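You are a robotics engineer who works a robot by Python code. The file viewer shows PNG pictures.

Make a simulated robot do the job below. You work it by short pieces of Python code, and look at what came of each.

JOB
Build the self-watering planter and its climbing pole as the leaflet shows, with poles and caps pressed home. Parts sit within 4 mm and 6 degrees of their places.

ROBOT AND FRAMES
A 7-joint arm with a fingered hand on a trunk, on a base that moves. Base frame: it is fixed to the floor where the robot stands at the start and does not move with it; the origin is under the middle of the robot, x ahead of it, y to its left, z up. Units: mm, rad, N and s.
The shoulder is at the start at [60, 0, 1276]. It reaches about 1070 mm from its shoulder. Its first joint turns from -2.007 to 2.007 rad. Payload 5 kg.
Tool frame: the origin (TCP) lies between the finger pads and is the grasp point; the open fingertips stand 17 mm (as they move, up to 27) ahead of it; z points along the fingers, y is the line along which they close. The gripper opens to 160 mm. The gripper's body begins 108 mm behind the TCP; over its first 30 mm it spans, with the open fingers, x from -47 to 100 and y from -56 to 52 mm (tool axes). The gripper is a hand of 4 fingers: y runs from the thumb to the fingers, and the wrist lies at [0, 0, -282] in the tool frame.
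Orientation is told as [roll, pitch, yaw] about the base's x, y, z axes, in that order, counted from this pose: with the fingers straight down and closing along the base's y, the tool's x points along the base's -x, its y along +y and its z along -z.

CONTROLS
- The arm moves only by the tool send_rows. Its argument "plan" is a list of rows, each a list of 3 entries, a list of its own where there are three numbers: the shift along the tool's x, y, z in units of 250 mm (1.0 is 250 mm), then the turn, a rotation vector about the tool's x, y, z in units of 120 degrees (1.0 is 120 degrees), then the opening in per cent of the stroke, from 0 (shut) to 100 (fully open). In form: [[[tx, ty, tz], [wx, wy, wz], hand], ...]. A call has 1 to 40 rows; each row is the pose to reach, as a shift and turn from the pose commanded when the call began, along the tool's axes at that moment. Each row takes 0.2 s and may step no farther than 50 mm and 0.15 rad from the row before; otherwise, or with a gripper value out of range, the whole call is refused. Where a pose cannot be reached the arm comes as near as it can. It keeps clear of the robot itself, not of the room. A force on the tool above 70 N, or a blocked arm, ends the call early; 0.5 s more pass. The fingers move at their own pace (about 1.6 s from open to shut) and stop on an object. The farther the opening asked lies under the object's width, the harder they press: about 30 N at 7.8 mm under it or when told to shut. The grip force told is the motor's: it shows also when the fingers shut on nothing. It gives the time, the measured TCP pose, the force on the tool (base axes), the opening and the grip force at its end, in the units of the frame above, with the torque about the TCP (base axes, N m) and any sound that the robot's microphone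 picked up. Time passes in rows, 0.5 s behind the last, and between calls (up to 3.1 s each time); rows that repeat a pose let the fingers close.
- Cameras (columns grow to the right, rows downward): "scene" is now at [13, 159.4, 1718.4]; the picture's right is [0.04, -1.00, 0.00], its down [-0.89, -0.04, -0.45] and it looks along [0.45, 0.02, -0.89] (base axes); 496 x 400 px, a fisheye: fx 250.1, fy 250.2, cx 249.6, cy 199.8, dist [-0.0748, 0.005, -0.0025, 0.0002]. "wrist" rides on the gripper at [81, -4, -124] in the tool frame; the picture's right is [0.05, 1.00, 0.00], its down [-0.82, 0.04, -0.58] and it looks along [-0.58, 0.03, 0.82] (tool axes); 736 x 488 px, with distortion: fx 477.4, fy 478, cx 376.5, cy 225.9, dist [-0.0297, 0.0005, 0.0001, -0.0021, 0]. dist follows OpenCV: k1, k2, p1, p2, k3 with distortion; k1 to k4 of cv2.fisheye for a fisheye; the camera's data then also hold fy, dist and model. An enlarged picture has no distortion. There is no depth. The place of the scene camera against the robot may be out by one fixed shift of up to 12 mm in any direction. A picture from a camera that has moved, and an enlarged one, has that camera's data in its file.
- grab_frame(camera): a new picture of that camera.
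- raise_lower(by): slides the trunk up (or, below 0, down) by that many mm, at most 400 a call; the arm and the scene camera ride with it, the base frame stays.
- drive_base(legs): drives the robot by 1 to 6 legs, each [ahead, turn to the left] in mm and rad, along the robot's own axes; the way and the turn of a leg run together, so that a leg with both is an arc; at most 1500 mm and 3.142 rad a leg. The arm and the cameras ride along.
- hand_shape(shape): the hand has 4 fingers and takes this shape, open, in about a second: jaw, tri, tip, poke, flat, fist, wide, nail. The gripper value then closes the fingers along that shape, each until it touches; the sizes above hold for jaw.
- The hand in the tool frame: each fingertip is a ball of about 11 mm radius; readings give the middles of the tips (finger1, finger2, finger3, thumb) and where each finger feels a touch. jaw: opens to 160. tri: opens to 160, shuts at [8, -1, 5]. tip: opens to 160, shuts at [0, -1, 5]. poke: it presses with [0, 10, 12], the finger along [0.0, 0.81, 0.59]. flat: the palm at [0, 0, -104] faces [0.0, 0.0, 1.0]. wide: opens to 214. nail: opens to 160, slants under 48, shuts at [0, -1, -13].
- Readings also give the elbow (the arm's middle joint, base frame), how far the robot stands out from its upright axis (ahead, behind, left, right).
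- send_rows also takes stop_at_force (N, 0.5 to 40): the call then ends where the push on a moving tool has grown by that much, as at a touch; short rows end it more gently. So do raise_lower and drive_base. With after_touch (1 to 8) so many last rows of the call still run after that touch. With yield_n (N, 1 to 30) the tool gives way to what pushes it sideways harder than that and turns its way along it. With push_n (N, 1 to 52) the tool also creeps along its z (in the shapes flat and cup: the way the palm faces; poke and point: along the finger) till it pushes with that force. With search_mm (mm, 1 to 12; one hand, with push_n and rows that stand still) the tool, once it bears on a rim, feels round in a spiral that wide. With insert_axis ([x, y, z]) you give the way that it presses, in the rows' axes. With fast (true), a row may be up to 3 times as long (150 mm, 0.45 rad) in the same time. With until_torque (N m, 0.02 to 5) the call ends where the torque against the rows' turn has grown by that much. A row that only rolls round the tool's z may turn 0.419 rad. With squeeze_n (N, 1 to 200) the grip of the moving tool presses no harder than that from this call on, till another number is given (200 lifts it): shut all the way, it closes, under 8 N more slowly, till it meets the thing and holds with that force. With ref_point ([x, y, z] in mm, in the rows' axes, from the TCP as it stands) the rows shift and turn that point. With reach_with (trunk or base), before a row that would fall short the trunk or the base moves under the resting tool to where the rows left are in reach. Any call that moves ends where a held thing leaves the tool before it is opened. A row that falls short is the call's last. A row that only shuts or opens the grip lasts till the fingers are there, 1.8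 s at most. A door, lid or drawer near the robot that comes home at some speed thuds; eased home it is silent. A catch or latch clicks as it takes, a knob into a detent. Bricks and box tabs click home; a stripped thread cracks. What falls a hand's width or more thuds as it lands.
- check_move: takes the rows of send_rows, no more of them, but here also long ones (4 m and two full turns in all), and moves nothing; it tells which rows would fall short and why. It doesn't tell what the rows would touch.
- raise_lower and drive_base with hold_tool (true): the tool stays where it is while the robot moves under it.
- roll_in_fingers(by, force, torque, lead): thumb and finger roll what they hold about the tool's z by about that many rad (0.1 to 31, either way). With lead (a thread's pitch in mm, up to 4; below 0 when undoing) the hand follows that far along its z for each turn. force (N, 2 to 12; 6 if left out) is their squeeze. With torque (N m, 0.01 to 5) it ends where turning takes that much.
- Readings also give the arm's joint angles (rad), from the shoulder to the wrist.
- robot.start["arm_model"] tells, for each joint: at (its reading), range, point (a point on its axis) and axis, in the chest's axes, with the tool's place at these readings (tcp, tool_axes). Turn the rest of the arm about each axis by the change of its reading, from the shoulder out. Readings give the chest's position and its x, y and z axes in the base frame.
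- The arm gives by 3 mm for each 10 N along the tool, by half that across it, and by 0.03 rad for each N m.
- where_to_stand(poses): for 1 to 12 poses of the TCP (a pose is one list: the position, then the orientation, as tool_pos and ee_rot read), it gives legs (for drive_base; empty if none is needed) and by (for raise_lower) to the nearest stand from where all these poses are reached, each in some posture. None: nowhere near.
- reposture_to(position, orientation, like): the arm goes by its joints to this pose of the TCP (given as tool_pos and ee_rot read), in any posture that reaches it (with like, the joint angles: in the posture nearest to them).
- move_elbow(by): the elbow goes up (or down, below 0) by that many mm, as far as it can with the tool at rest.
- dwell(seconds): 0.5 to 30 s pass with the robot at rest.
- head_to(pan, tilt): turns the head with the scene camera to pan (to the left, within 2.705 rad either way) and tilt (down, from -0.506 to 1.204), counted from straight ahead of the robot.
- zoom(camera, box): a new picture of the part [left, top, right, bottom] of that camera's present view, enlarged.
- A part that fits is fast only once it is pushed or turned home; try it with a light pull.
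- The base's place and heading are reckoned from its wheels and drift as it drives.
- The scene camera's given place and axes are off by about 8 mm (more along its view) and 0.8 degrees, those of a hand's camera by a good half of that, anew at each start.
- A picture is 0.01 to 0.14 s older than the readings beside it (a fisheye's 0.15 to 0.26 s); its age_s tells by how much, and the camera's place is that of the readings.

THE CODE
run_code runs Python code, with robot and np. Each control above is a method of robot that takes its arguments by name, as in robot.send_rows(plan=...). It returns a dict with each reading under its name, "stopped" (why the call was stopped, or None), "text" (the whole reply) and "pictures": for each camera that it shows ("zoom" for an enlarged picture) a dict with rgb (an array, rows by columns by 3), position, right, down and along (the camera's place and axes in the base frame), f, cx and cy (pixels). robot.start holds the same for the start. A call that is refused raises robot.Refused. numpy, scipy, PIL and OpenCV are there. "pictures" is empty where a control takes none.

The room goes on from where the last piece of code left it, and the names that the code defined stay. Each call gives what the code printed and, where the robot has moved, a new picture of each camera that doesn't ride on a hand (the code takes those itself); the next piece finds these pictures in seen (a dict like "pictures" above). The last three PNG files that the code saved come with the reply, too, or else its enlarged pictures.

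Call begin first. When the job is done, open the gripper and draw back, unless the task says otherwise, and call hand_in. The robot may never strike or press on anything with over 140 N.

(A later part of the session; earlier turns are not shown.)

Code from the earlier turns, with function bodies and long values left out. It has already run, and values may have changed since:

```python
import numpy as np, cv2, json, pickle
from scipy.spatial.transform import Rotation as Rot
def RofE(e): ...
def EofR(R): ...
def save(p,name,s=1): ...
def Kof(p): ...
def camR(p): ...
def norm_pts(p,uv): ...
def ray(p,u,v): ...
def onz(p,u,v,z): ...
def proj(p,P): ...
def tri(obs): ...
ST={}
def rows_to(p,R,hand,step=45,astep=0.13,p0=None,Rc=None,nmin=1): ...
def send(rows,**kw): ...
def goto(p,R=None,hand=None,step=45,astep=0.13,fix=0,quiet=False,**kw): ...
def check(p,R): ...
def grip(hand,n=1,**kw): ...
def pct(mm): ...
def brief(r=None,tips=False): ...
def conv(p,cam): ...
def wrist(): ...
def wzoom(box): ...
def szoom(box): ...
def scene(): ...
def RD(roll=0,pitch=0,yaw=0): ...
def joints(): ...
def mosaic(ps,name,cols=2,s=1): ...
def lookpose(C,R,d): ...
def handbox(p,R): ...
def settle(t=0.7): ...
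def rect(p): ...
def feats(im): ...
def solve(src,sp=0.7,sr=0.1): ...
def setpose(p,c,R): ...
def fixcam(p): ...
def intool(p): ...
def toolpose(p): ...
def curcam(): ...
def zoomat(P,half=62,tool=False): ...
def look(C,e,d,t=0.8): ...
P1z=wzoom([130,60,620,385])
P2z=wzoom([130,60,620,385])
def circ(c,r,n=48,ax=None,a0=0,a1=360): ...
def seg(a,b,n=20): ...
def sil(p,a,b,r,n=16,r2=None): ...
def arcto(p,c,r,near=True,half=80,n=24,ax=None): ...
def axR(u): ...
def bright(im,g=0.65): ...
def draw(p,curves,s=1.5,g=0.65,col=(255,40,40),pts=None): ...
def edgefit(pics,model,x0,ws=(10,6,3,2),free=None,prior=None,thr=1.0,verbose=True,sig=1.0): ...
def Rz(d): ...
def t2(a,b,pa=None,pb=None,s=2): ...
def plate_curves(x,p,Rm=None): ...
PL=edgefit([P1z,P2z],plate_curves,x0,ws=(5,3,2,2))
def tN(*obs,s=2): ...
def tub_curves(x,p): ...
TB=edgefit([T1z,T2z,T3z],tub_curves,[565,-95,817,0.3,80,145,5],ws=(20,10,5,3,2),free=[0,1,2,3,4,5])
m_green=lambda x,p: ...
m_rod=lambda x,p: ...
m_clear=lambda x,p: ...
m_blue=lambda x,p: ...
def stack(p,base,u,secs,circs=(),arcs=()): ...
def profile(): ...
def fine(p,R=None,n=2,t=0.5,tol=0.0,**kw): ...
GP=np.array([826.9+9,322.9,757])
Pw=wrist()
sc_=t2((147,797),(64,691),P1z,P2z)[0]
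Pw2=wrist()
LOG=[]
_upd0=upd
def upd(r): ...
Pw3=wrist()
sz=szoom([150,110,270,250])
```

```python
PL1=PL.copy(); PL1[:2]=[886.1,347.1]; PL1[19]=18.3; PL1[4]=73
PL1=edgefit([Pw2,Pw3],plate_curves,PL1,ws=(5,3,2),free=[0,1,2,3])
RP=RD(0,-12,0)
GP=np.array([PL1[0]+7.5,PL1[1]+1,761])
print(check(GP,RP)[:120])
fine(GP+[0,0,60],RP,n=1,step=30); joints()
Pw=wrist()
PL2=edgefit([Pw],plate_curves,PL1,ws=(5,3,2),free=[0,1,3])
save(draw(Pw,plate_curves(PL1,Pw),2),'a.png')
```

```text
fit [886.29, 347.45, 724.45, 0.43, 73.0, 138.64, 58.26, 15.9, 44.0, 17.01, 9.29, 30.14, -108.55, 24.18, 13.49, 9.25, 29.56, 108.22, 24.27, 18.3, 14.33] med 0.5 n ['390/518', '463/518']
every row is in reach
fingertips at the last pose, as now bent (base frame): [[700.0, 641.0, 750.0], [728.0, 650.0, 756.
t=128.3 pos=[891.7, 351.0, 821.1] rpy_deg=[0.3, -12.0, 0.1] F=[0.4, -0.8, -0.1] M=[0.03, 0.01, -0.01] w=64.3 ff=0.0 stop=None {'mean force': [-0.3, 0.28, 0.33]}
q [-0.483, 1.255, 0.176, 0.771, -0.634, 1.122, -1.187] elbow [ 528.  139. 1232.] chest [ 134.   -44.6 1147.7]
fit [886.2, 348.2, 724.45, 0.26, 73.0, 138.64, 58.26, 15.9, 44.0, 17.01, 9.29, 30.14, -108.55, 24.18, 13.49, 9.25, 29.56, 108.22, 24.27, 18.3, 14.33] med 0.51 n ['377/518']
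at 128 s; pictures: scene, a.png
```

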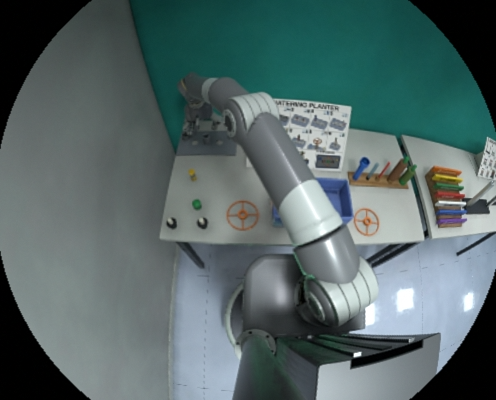

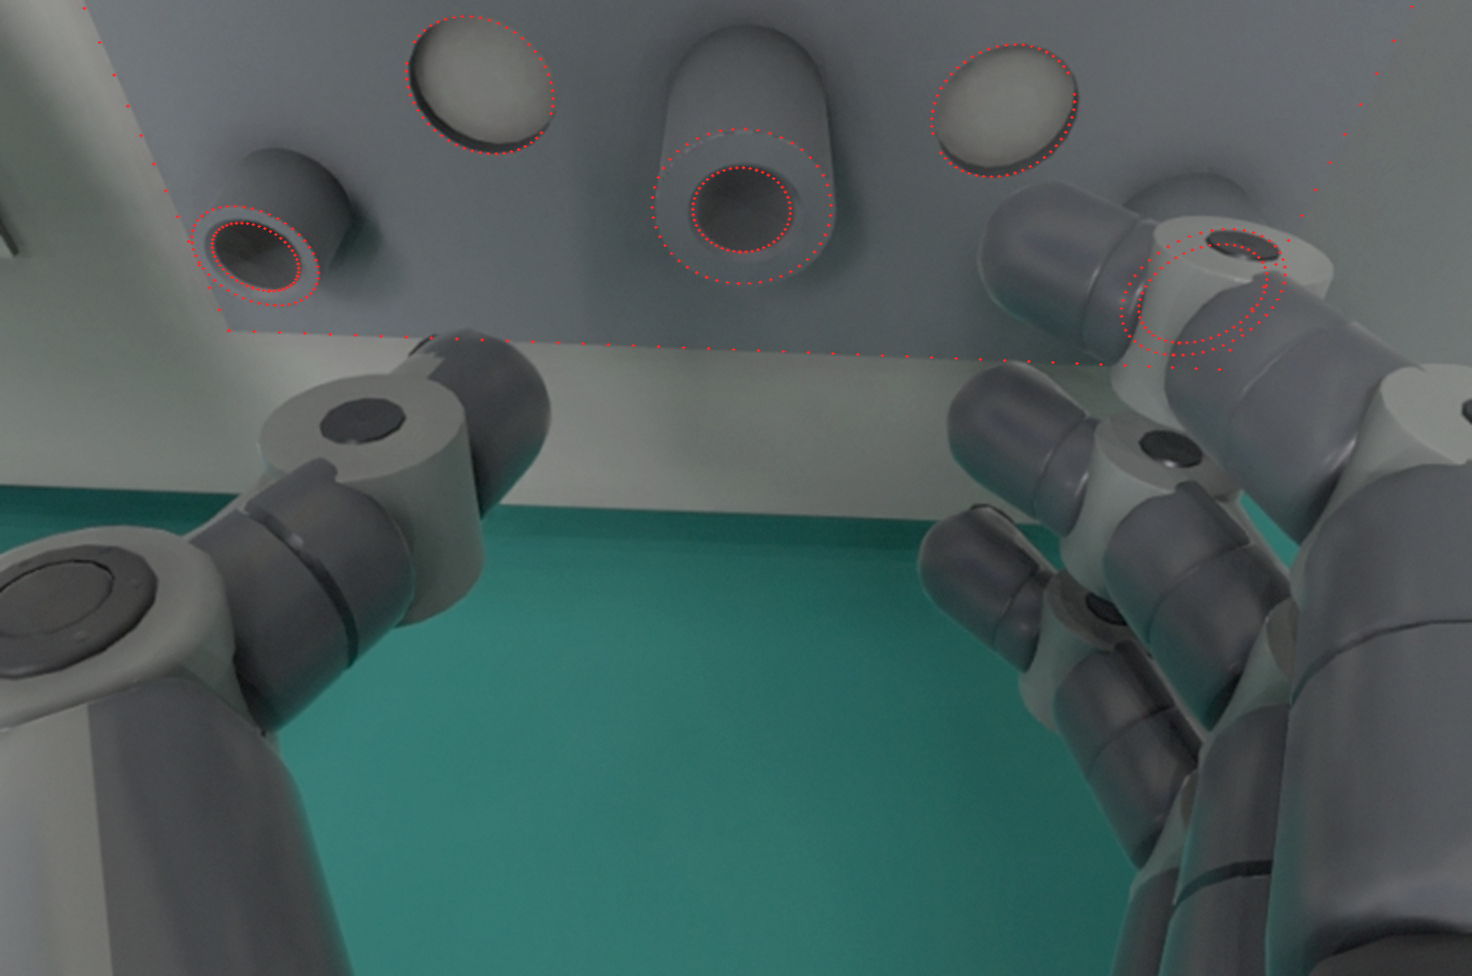

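```python
def campose_fit(p,curvefun,ws=(6,3,2,2)):
    c0=p['position'].copy();R0_=camR(p).copy()
    # move the world inversely instead of the camera
    piv=p['tp'].copy()
    def model(x,pp):
        Rm=Rot.from_rotvec(np.radians(x[3:6])).as_matrix()
        return [ (c-piv-x[:3])@Rm+piv for c in curvefun(pp)]
    x=edgefit([p],model,np.zeros(6),ws=ws,verbose=False)
    Rm=Rot.from_rotvec(np.radians(x[3:6])).as_matrix()
    return setpose(dict(p),Rm@(c0-piv)+piv+x[:3],Rm@R0_)
def pcv(pp):
    cs=plate_curves(PL1,pp); return [cs[0][:30],cs[1]]+cs[4:12]
def report(tag):
    p=wrist(); q=campose_fit(p,pcv); tp,tR=toolpose(q)
    print(tag,'read',ST['p'].round(1),np.degrees(EofR(ST['R'])).round(2),'vis',tp.round(1),np.degrees(EofR(tR)).round(2))
def shift(d,rv=(0,0,0),**kw):
    return goto(ST['p']+np.array(d,float),Rot.from_rotvec(np.radians(rv)).as_matrix()@ST['R'],quiet=True,**kw)
report('start')
for d in ([0,0,0],[0,0,0],[1,0,0],[1,0,0],[0,-1,0],[0,-1,0],[0,-1,0],[0,0,5],[0,0,-5],[0,0,-10]):
    shift(d); settle(0.5); report(str(d))
```

```text
start read [891.7 351.  821.1] [  0.29 -12.03   0.11] vis [893.  349.3 820.7] [  0.14 -11.78   0.15]
[0, 0, 0] read [891.7 351.  821. ] [  0.29 -12.03   0.11] vis [893.  349.4 820.7] [  0.15 -11.75   0.17]
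[0, 0, 0] read [891.7 351.  821. ] [  0.29 -12.03   0.11] vis [893.  349.4 820.7] [  0.16 -11.78   0.18]
[1, 0, 0] read [893.9 349.6 821.8] [  0.29 -12.03   0.11] vis [893.9 349.8 820.6] [  0.14 -11.78   0.18]
[1, 0, 0] read [895.  348.6 820.7] [  0.29 -12.03   0.11] vis [894.9 350.  820.4] [  0.17 -11.75   0.19]
[0, -1, 0] read [894.4 349.4 821.2] [  0.29 -12.03   0.11] vis [895.1 349.1 820.2] [  0.18 -11.76   0.18]
[0, -1, 0] read [895.3 347.  822.3] [  0.29 -12.03   0.11] vis [895.3 347.5 820.7] [  0.18 -11.77   0.18]
[0, -1, 0] read [894.6 345.9 821.8] [  0.29 -12.03   0.11] vis [895.5 346.3 821.1] [  0.14 -11.73   0.19]
[0, 0, 5] read [894.8 346.5 827. ] [  0.29 -12.03   0.11] vis [895.7 345.6 825.7] [  0.15 -11.73   0.2 ]
[0, 0, -5] read [896.1 344.7 820.5] [  0.29 -12.03   0.11] vis [895.7 344.7 820.2] [  0.18 -11.78   0.18]
[0, 0, -10] read [895.1 344.4 810.9] [  0.29 -12.03   0.11] vis [895.1 345.5 810.7] [  0.15 -11.82   0.17]
at 138 s; pictures: scene
```

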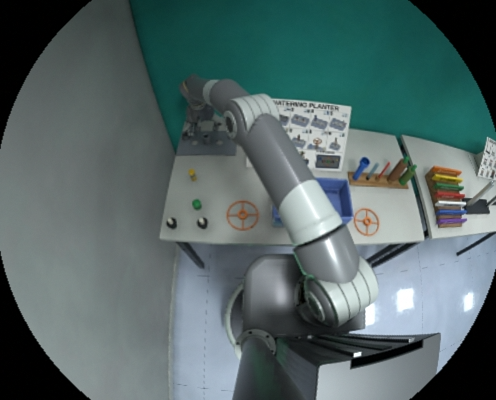

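```python
r=shift(GP-np.array([895.1,345.5,810.7]),stop_at_force=6,step=15); brief(); settle(0.5)
report('down')
Pw=wrist(); save(draw(Pw,plate_curves(PL1,Pw),2),'a.png')
```

```text
t=141.0 pos=[894.4, 348.3, 761.6] rpy_deg=[0.3, -12.0, 0.1] F=[-0.1, 0.3, 0.8] M=[0.0, -0.02, -0.03] w=64.3 ff=0.1 stop=None {"joints allow a turn about the tool's z of": [4.538, -1.92]}
down read [894.5 347.8 761.3] [  0.29 -12.03   0.11] vis [894.1 348.6 760.8] [  0.17 -11.76   0.17]
at 141 s; pictures: scene, a.png
```

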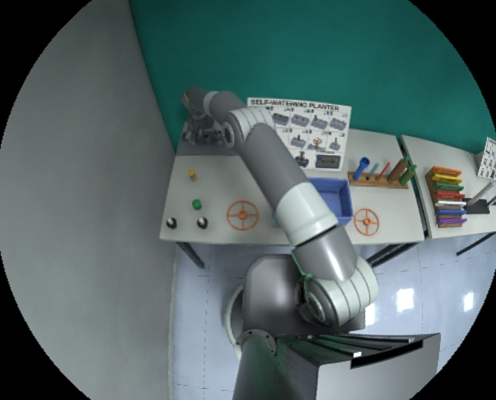

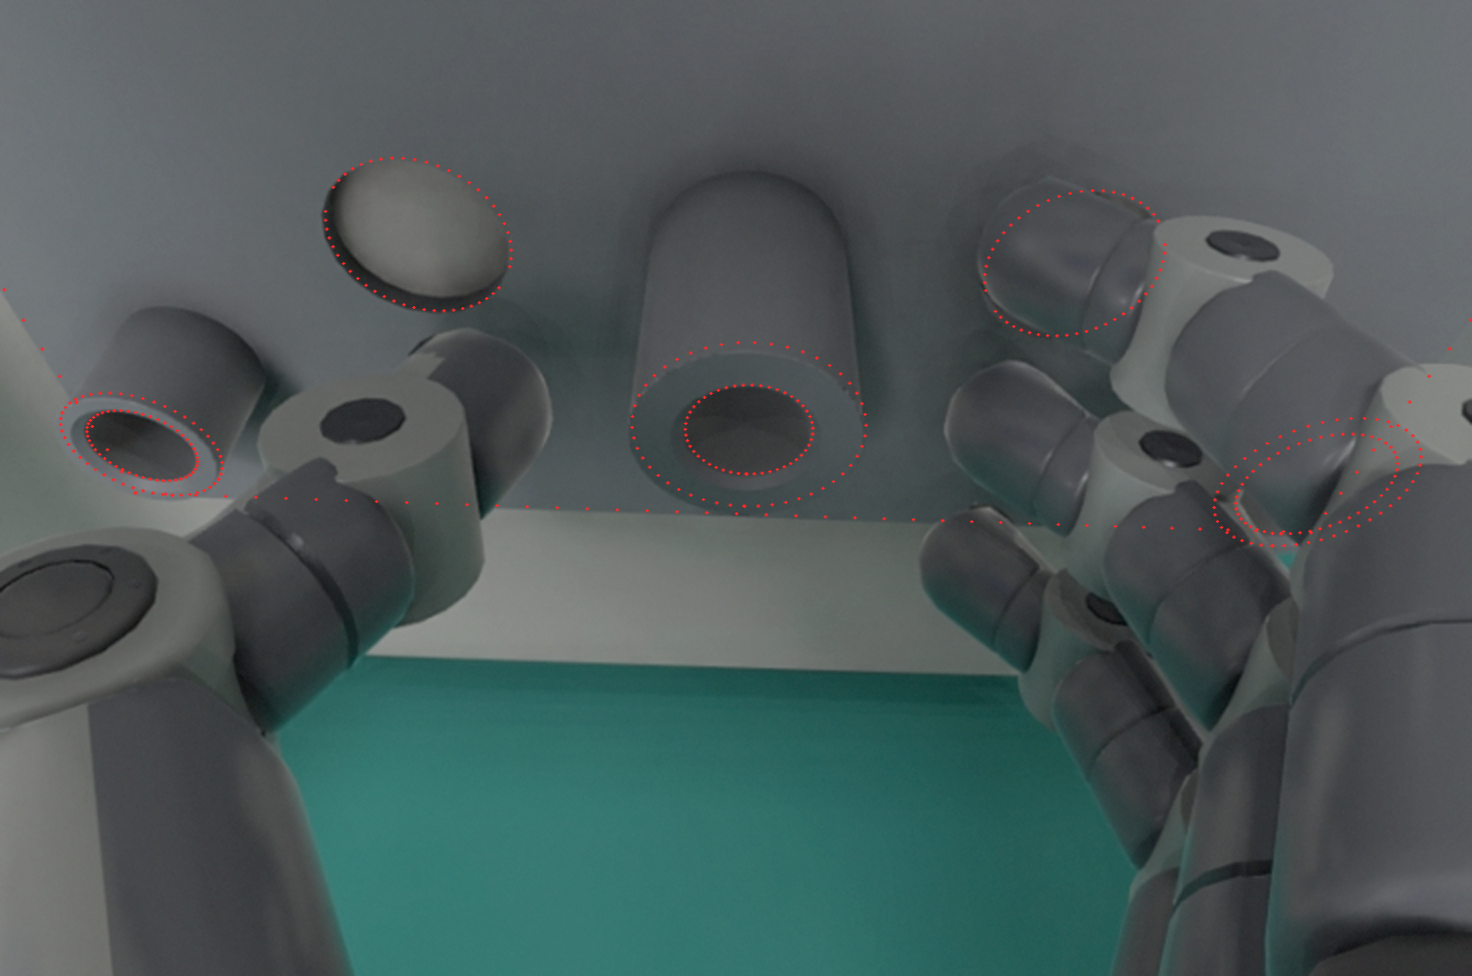

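```python
grip(pct(40)); r=grip(0,n=3,squeeze_n=20); settle(0.5); print(ST['r']['text'])
Pw=wrist(); save(draw(Pw,plate_curves(PL1,Pw),2),'a.png')
```

```text
t=142.6 pos=[894.5, 347.8, 761.2] rpy_deg=[0.3, -12.0, 0.1] F=[0.4, -0.3, 0.2] M=[0.02, 0.03, 0.0] w=39.6 ff=0.0 stop=None tips=[[29.5, 31.0, 6.2], [-0.5, 31.5, 7.0], [-29.8, 30.9, 7.3], [0.3, -32.1, 4.3]] {'mean force': [0.0, -0.06, -0.02], "joints allow a turn about the tool's z of": [4.538, -1.92]}
t=144.1 pos=[894.4, 347.8, 761.3] rpy_deg=[0.3, -12.0, 0.1] F=[-0.1, -0.2, -0.2] M=[-0.0, 0.03, -0.03] w=18.3 ff=16.9 stop=None tips=[[30.3, 15.2, 7.2], [-0.8, 22.7, 7.7], [-29.4, 8.8, 5.5], [0.0, -26.8, 3.4]] {'mean force': [-0.18, 0.52, 0.13], 'touch': [[24.0, 8.5, 8.1], [1.8, 14.1, 5.4], None, [3.6, -16.2, 4.3]], "joints allow a turn about the tool's z of": [4.538, -1.92]}
time_s: 144.6
tool_pos: [741.2, 611.1, 760.2]
ee_rot: [0.006, -0.209, 0.319]
force: [-0.3, 0.2, 0.4]
mean force: [0.13, -0.26, 0.13]
moment: [0.07, 0.04, 0.01]
width: 18.6
finger_force: 15.2
shape: jaw
fingertips: [[30.7, 15.2, 6.3], [-0.1, 23.9, 5.7], [-29.9, 3.6, 3.1], [0.0, -24.5, 2.9]]
touch: [[25.7, 9.6, 7.5], [2.4, 14.7, 6.3], -, [2.6, -14.3, 2.4]]
joint angles: [-0.487, 1.368, 0.175, 0.703, -0.625, 1.066, -1.168]
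elbow: [459.6, 301.3, 1187.2]
trunk travel left (down, up): [-755.0, 235.0]
robot x, y, heading: [140.5, 1.8, 0.323]
stands out: [804.0, 302.0, 465.0, 345.0]
chest position: [141.3, -0.5, 1147.7]
chest axes: [[0.9501, 0.3119, -0.0002], [-0.3119, 0.9501, -0.0002], [0.0001, 0.0003, 1.0]]
head pan, tilt: [0.04, 1.105]
at 145 s; pictures: scene, a.png
```

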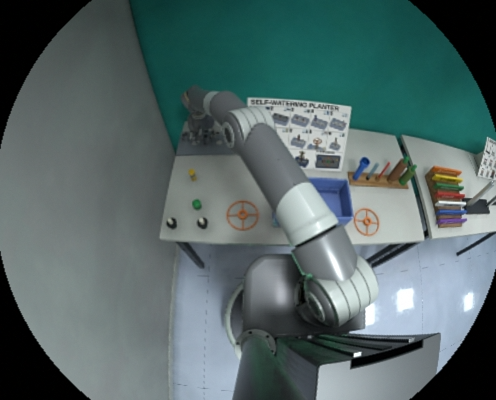

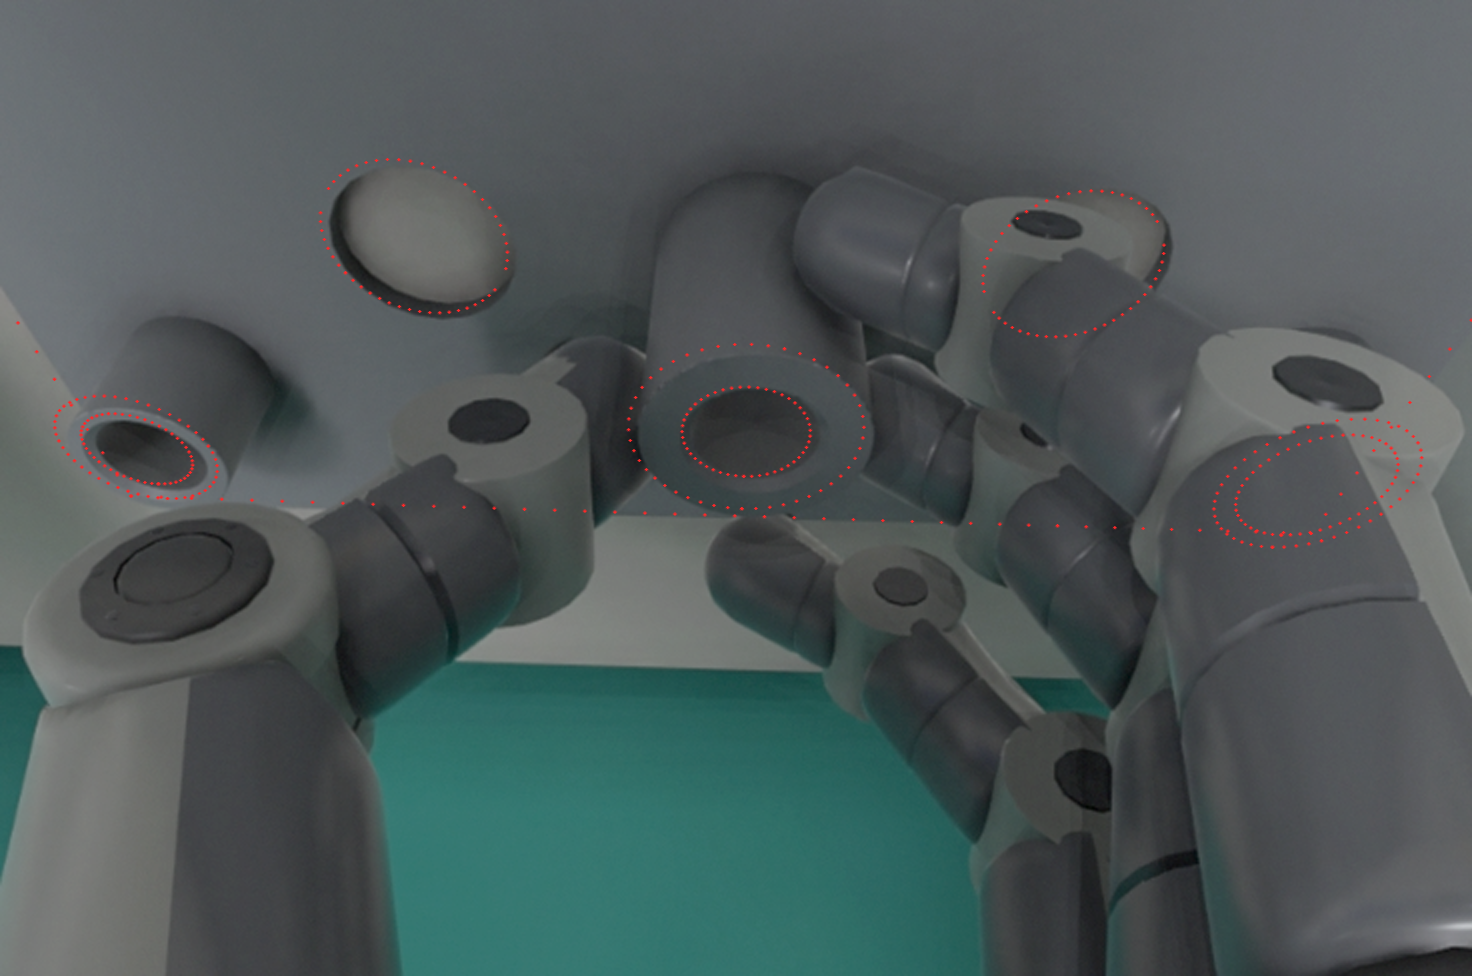

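```python
shift([0,0,40],step=10); settle(1); brief(tips=True)
def plate_held(x,p):
    Rm=Rot.from_euler('xyz',x[3:6],degrees=True).as_matrix()
    y=PL1.copy(); y[:3]=x[:3]; cs=plate_curves(y,p,Rm)
    T=lambda a:np.array(x[:3])+Rm@np.array(a,float)
    out=[seg(T([73,-135,0]),T([73,-110,0]),8),seg(T([73,-30,0]),T([73,25,0]),12),seg(T([25,-138.6,0]),T([35,-138.6,0]),4),cs[6],cs[7],cs[8],cs[9],cs[10],cs[11]]
    out+=[arcto(p,T([30.14,-108.55,0]),13.49,True,70,ax=Rm)]+sil(p,T([0,0,2]),T([0,0,42]),17.0,12)
    return out
Pw=wrist()
x0=np.r_[ST['p']+np.array([886.3,348.3,724.45])-[894.1,348.6,760.8],0,0,0]
PH=edgefit([Pw],plate_held,x0,ws=(10,6,3,2,2))
save(draw(Pw,plate_held(PH,Pw),2),'a.png')
```

```text
t=147.1 pos=[893.7, 349.7, 802.1] rpy_deg=[0.3, -12.0, 0.1] F=[-0.4, -0.4, -1.5] M=[0.01, -0.03, -0.02] w=18.6 ff=19.7 stop=None tips=[[30.7, 15.2, 6.3], [0.4, 24.3, 6.2], [-29.9, 1.4, 2.1], [-0.6, -22.5, 2.2]] {'mean force': [-0.07, 0.09, -2.02], 'touch': [[25.0, 9.1, 7.1], [2.1, 15.3, 6.5], None, [2.1, -14.1, 3.4]]}
fit [885.4, 349.39, 766.86, -2.25, -0.51, -0.54] med 0.61 n ['219/324']
at 147 s; pictures: scene, a.png
```

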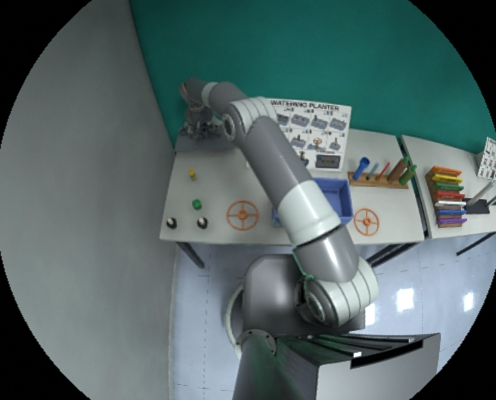

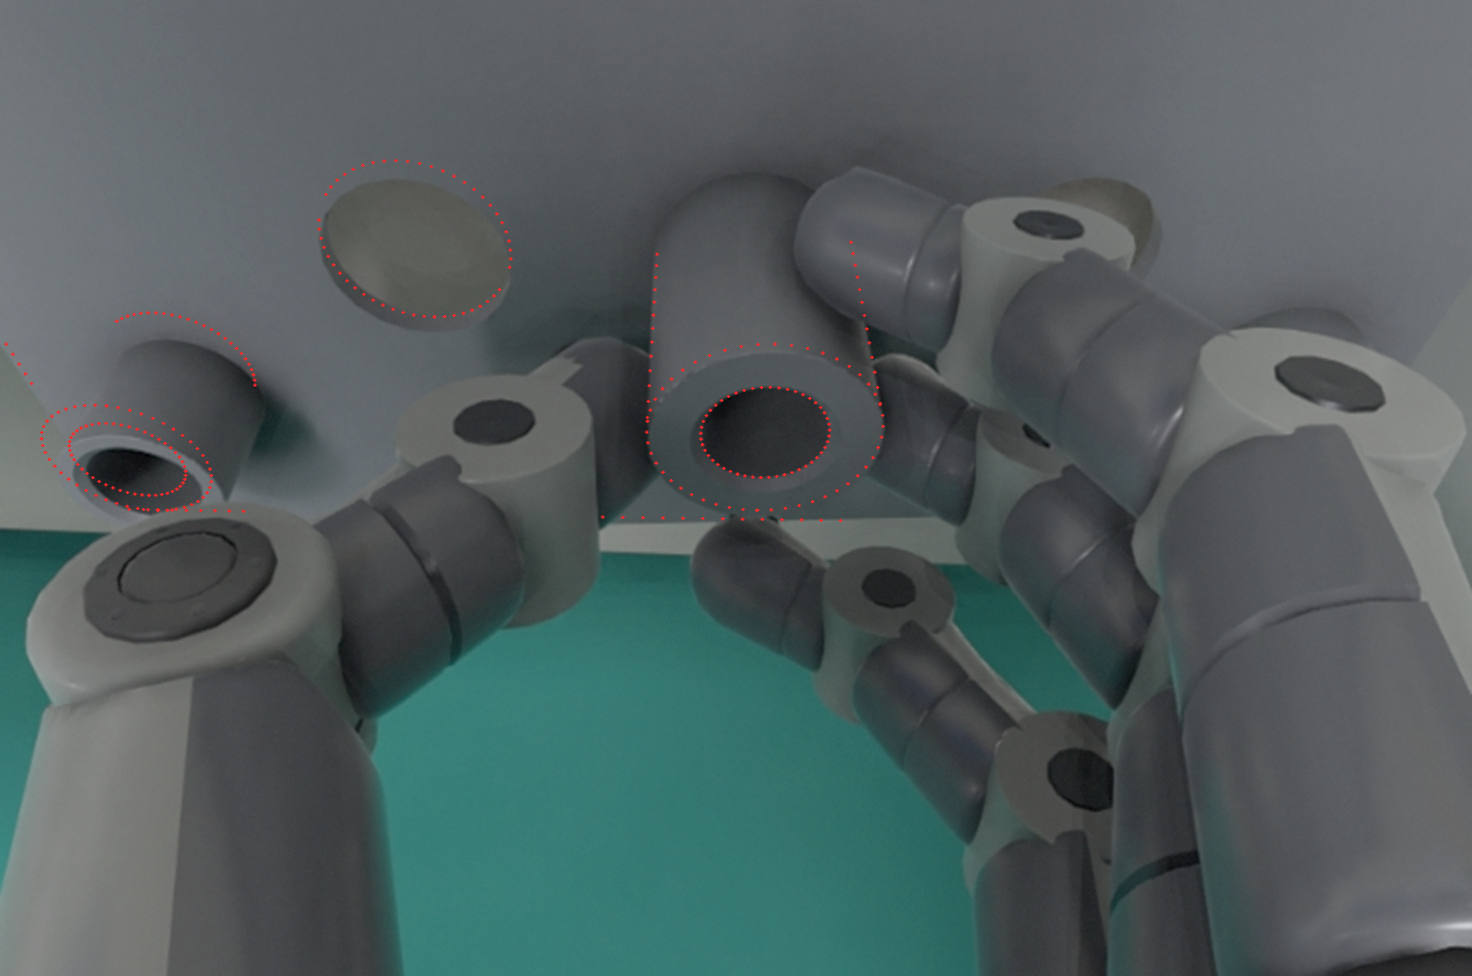

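```python
x0=PH.copy(); x0[5]=-4; x0[3]=-1.5
PH=edgefit([Pw],plate_held,x0,ws=(10,6,3,2,2))
def relpose(p,x):
    tp,tR=toolpose(p); Rm=Rot.from_euler('xyz',x[3:6],degrees=True).as_matrix()
    return tR.T@(x[:3]-tp),tR.T@Rm
def abspose(p,rel):
    tp,tR=toolpose(p); return np.r_[tp+tR@rel[0],Rot.from_matrix(tR@rel[1]).as_euler('xyz',degrees=True)]
rel=relpose(Pw,PH)
settle(3); brief(tips=True)
Pw=wrist(); PH=edgefit([Pw],plate_held,abspose(Pw,rel),ws=(10,6,3,2,2)); rel=relpose(Pw,PH)
save(draw(Pw,plate_held(PH,Pw),2),'a.png')
```

```text
fit [886.33, 349.25, 766.65, -2.35, -1.62, -5.74] med 0.48 n ['176/324']
t=150.1 pos=[893.7, 349.7, 802.1] rpy_deg=[0.3, -12.0, 0.1] F=[-0.8, 1.3, -1.3] M=[0.01, -0.0, 0.0] w=18.3 ff=20.0 stop=None tips=[[30.7, 15.2, 6.3], [0.4, 24.3, 6.2], [-29.9, 1.4, 2.1], [-0.6, -22.5, 2.2]] {'mean force': [-0.11, -0.07, -2.07], 'touch': [[25.4, 9.8, 7.6], [1.6, 15.7, 6.2], None, [3.1, -14.3, 2.7]]}
fit [885.86, 348.92, 766.96, -2.6, -1.53, -6.31] med 0.44 n ['171/324']
at 150 s; pictures: scene, a.png
```

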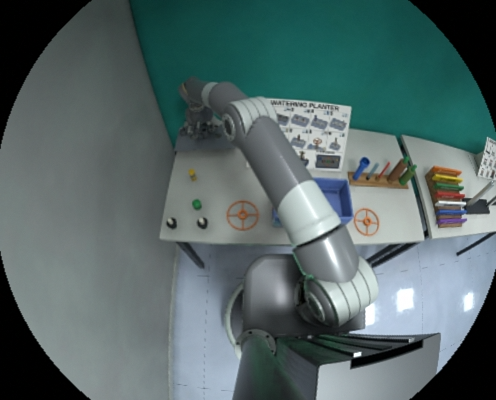

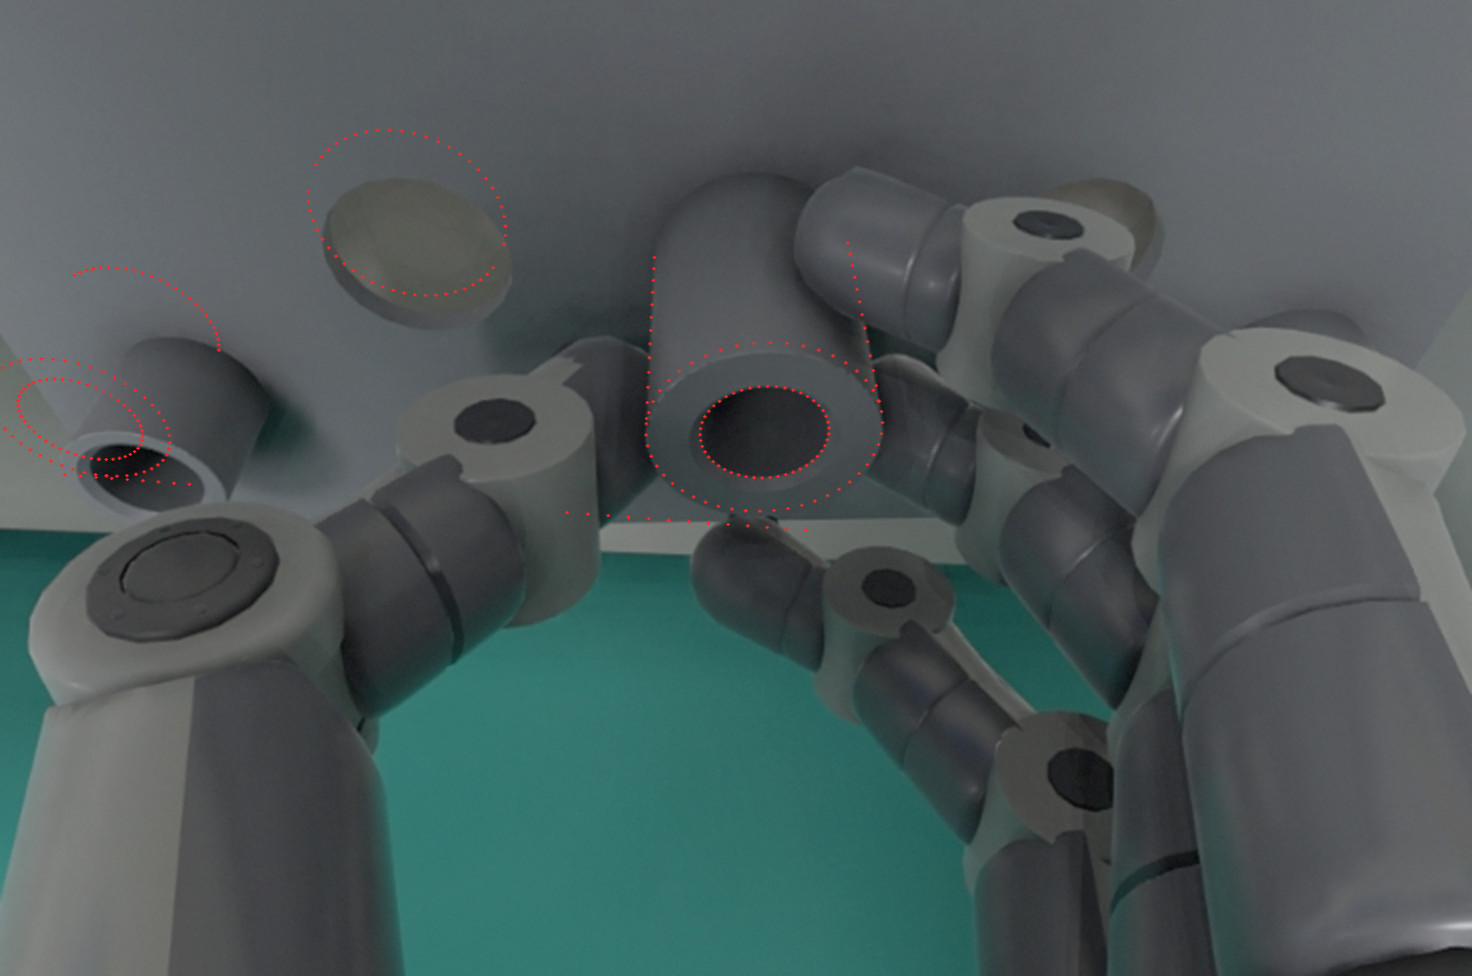

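```python
def plate_held(x,p):
    Rm=Rot.from_euler('xyz',x[3:6],degrees=True).as_matrix()
    y=PL1.copy(); y[:3]=x[:3]; cs=plate_curves(y,p,Rm)
    T=lambda a:np.array(x[:3])+Rm@np.array(a,float)
    out=[seg(T([73,-135,0]),T([73,-115,0]),8),seg(T([73,-34,0]),T([73,-12,0]),10),seg(T([73,14,0]),T([73,45,0]),10),seg(T([22,-138.4,0]),T([38,-138.4,0]),12),seg(T([18,138.4,0]),T([30,138.4,0]),12),cs[6],cs[7],cs[8],cs[9],cs[10][8:40],cs[11][8:40]]
    out+=[arcto(p,T([30.14,-108.55,0]),13.49,True,70,ax=Rm),circ(T([0,58.26,0]),15.9,14,Rm,105,195),circ(T([29.56,108.22,0]),18.3,12,Rm,150,215)]+sil(p,T([0,0,2]),T([0,0,42]),17.0,12)[:1]
    return out
x0=np.array([885.4,349.4,766.9,-2.2,-0.5,2.5])
PH=edgefit([Pw],plate_held,x0,ws=(10,6,3,2,2)); rel=relpose(Pw,PH)
save(draw(Pw,plate_held(PH,Pw),2),'a.png')
```

```text
fit [886.24, 349.06, 766.42, -2.6, -0.85, 1.86] med 0.28 n ['307/335']
at 150 s; pictures: a.png
```

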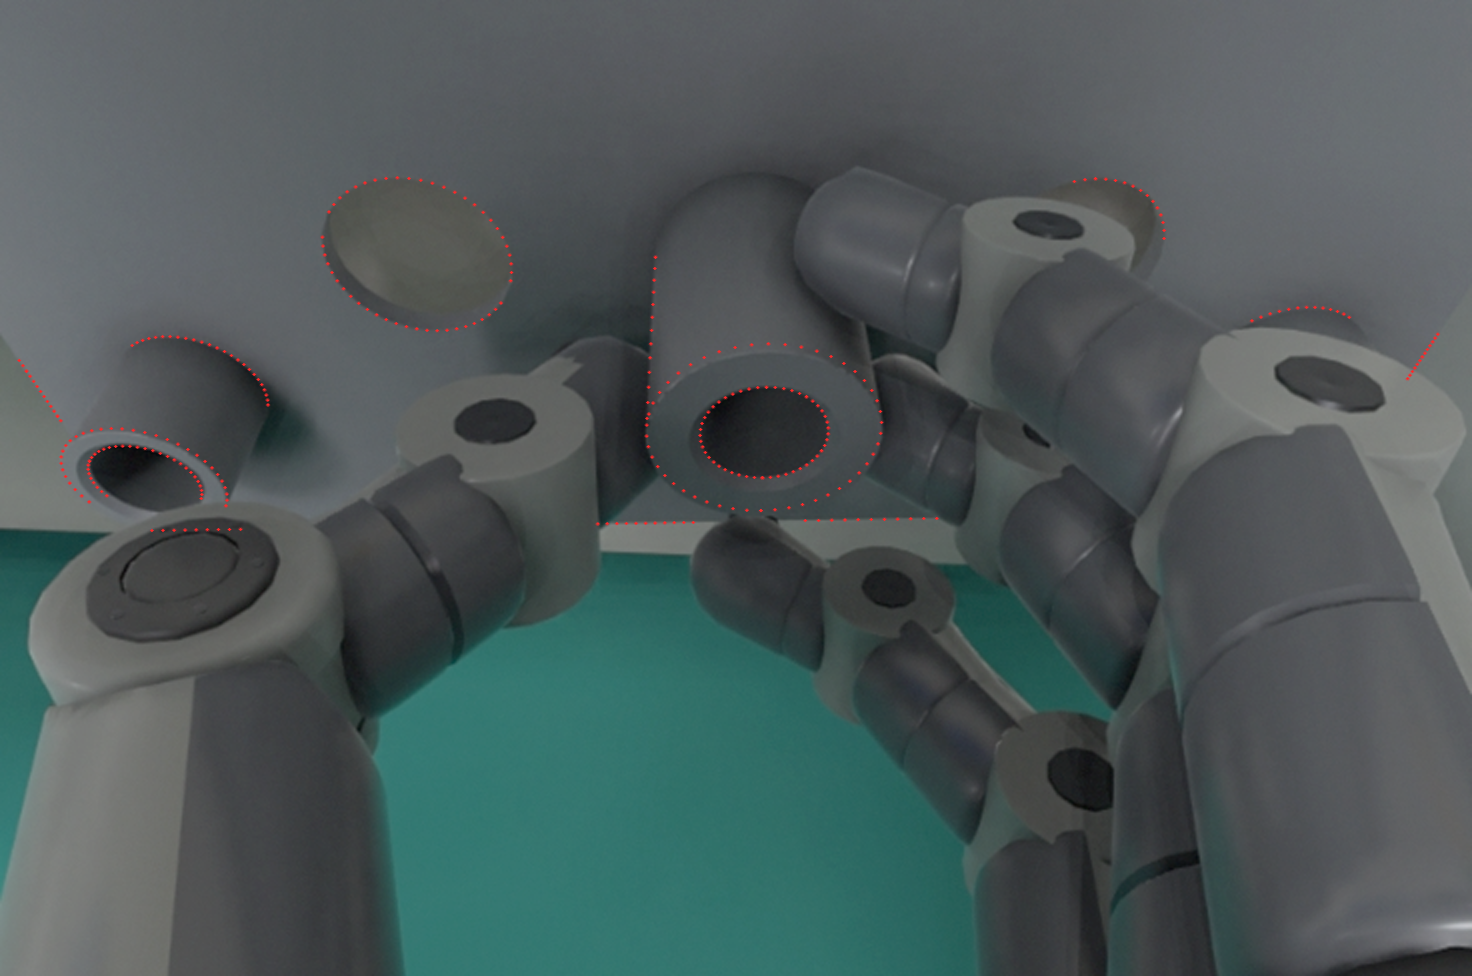

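```python
def tool_for(rel,pos,Rm):
    R=Rm@rel[1].T; return np.array(pos,float)-R@rel[0],R
TUB=np.array([567.8,-92.9,759.]); TYAW=0.17
Sb=szoom([255,150,395,250]); 
shift([0,0,100],step=20); 
p,R=tool_for(rel,[600,340,870],Rz(TYAW)); goto(p,R,step=25)
Sb2=szoom([255,150,395,250])
p,R=tool_for(rel,[TUB[0],TUB[1],862],Rz(TYAW)); goto(p,R,step=25); settle(1); brief(tips=True); joints()
Pw=wrist(); PH=edgefit([Pw],plate_held,abspose(Pw,rel),ws=(6,3,2,2)); rel=relpose(Pw,PH)
save(draw(Pw,plate_held(PH,Pw)+tub_curves(TB,Pw),2),'a.png')
Sa=szoom([255,150,395,250])
mosaic([draw(s_,tub_curves(TB,s_),1.5) for s_ in (Sb2,Sa)],'b.png',2)
```

```text
t=154.5 pos=[606.5, 335.9, 909.5] rpy_deg=[2.4, -11.1, -1.8] F=[-0.1, -0.1, -1.7] M=[-0.03, 0.01, 0.01] w=18.5 ff=20.1 stop=None {'touch': [[25.2, 9.0, 7.2], [1.8, 16.0, 5.3], None, [3.5, -14.3, 2.5]], "joints allow a turn about the tool's z of": [5.236, -2.793]}
t=158.5 pos=[576.0, -93.5, 894.1] rpy_deg=[2.8, -11.2, -2.2] F=[0.4, -0.3, -2.6] M=[-0.03, -0.02, 0.0] w=18.5 ff=20.4 stop=None {'touch': [[25.0, 9.3, 7.2], [2.3, 15.1, 4.9], None, [3.5, -14.7, 3.4]], "joints allow a turn about the tool's z of": [6.283, -2.094]}
t=159.5 pos=[576.1, -93.2, 894.6] rpy_deg=[3.2, -10.9, -2.2] F=[-1.1, 1.0, -1.9] M=[0.01, -0.04, -0.02] w=18.5 ff=20.1 stop=None tips=[[30.7, 15.2, 6.3], [0.1, 22.8, 6.0], [-29.9, 1.4, 2.1], [-0.4, -24.2, 2.7]] {'mean force': [0.12, 0.09, -1.97], 'touch': [[24.8, 8.5, 7.5], [1.8, 16.2, 5.1], None, [3.0, -14.5, 3.4]]}
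q [0.611, 0.281, 0.445, 2.461, -0.22, 0.283, -1.66] elbow [ 318. -112. 1510.] chest [ 134.   -44.7 1147.7]
fit [568.55, -91.56, 858.74, 0.94, -0.76, 0.59] med 0.39 n ['326/335']
at 159 s; pictures: scene, a.png, b.png
```

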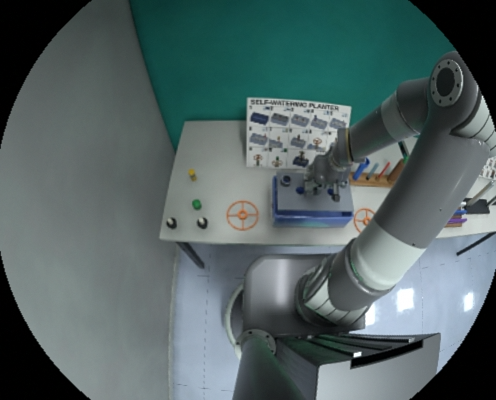

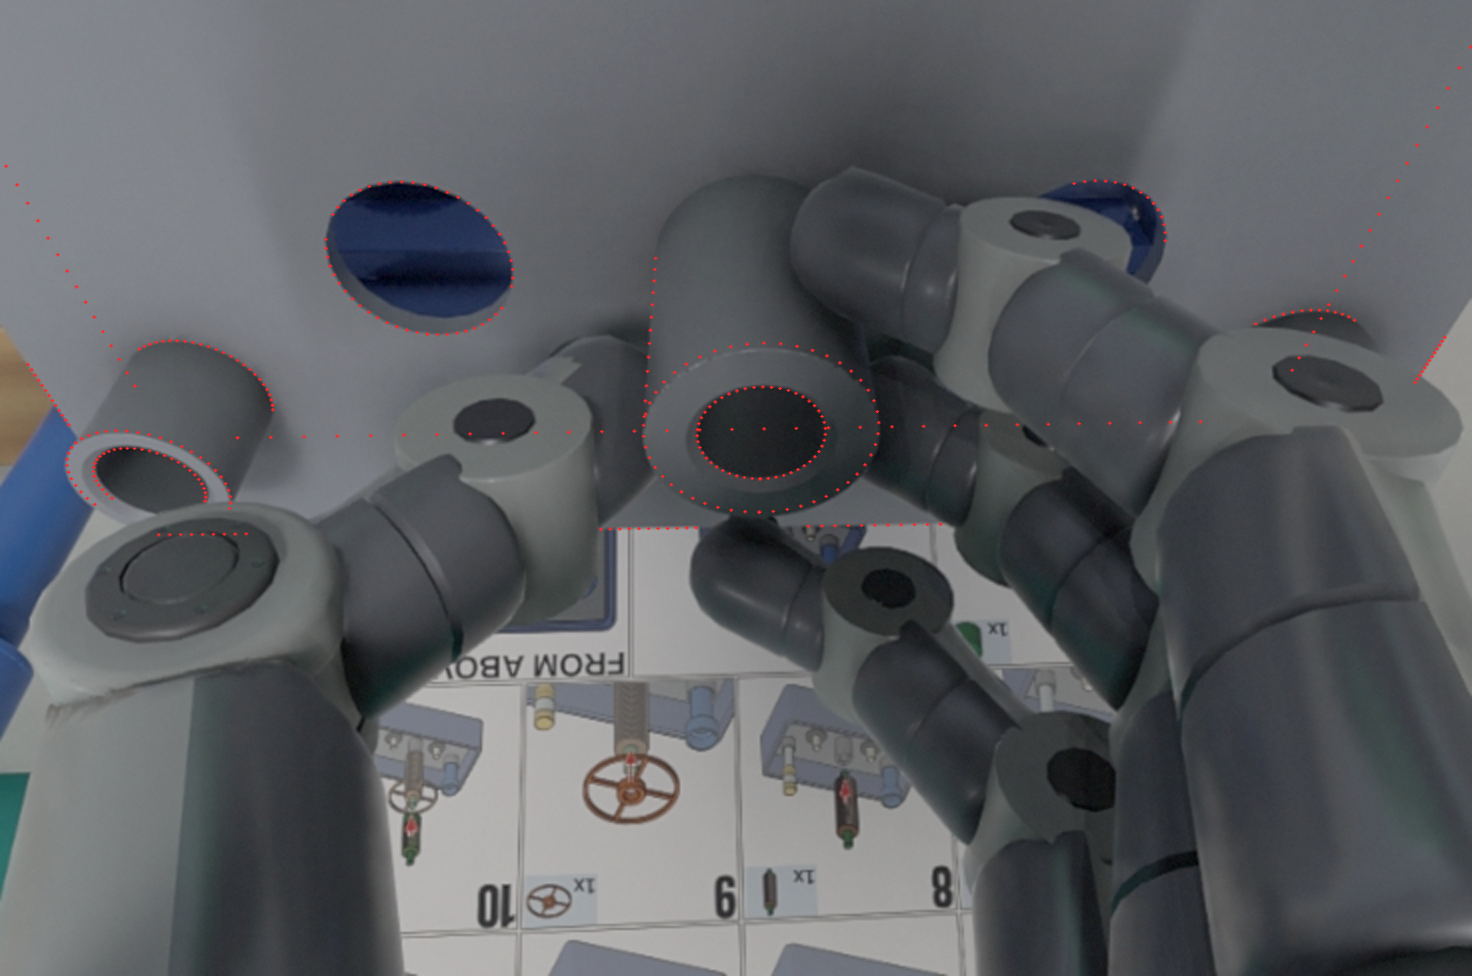

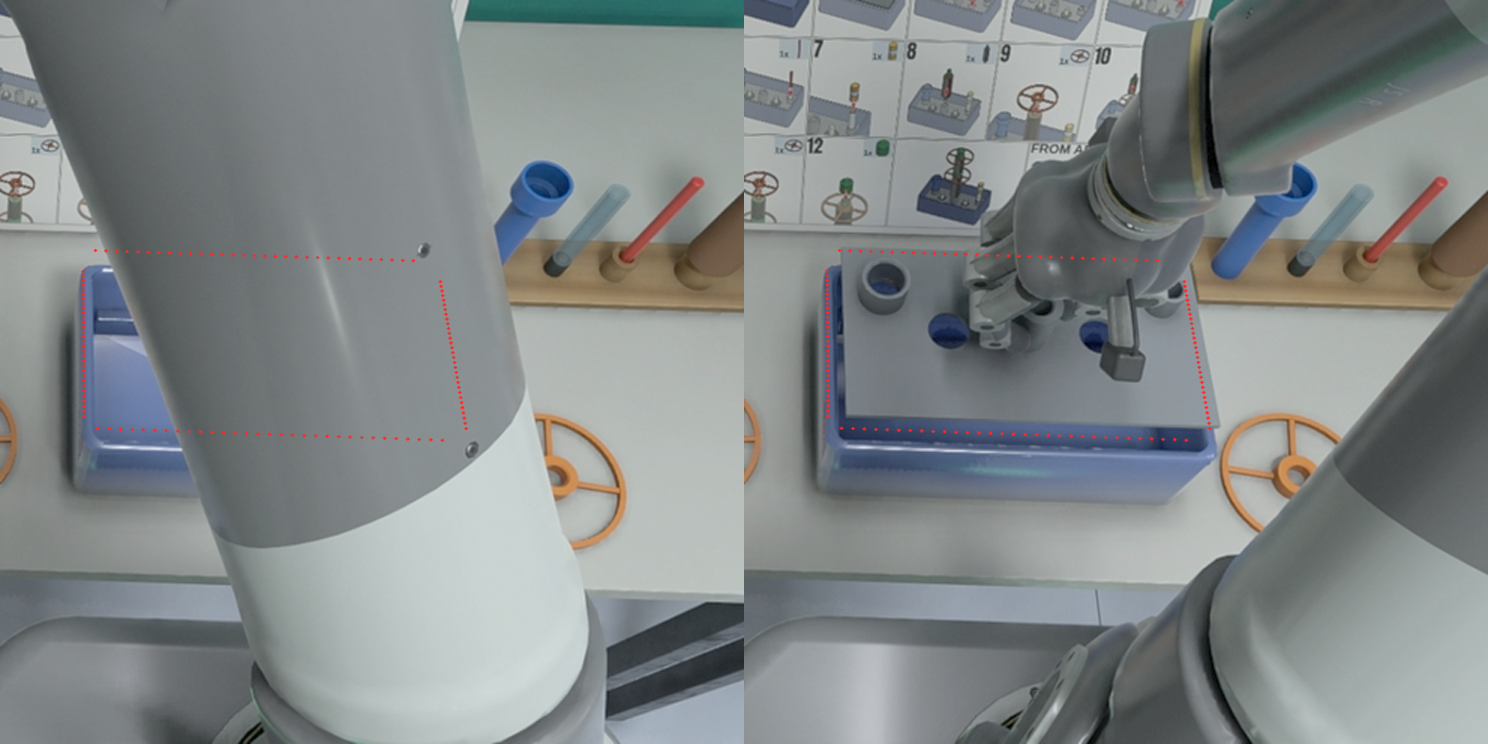

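```python
def move_obj(cur,pos,Rm,**kw):
    # cur: measured object pose (xyz, euler deg); move the tool by the same rigid motion
    Rc=Rot.from_euler('xyz',cur[3:6],degrees=True).as_matrix(); D=Rm@Rc.T
    return goto(np.array(pos,float)+D@(ST['p']-cur[:3]),D@ST['R'],quiet=True,**kw)
move_obj(PH,[TUB[0],TUB[1],828],Rz(TYAW),step=12,stop_at_force=4); settle(0.7); brief()
Pw=wrist(); PH=edgefit([Pw],plate_held,abspose(Pw,rel),ws=(6,3,2,2)); rel=relpose(Pw,PH)
save(draw(Pw,plate_held(PH,Pw)+tub_curves(TB,Pw),2),'a.png')
Sa=szoom([265,155,360,240]); save(bright(Sa['rgb']),'b.png',2.4)
```

```text
t=161.9 pos=[576.1, -93.8, 862.5] rpy_deg=[2.3, -10.2, -2.6] F=[0.5, 0.6, -0.8] M=[-0.01, -0.03, -0.01] w=18.5 ff=19.8 stop=None {'mean force': [-0.08, 0.13, -2.02], 'touch': [[24.6, 9.4, 6.6], [2.2, 17.0, 5.5], None, [3.4, -14.7, 2.8]]}
fit [567.29, -92.63, 827.72, 0.19, -0.34, 0.15] med 0.35 n ['316/335']
at 162 s; pictures: scene, a.png, b.png
```

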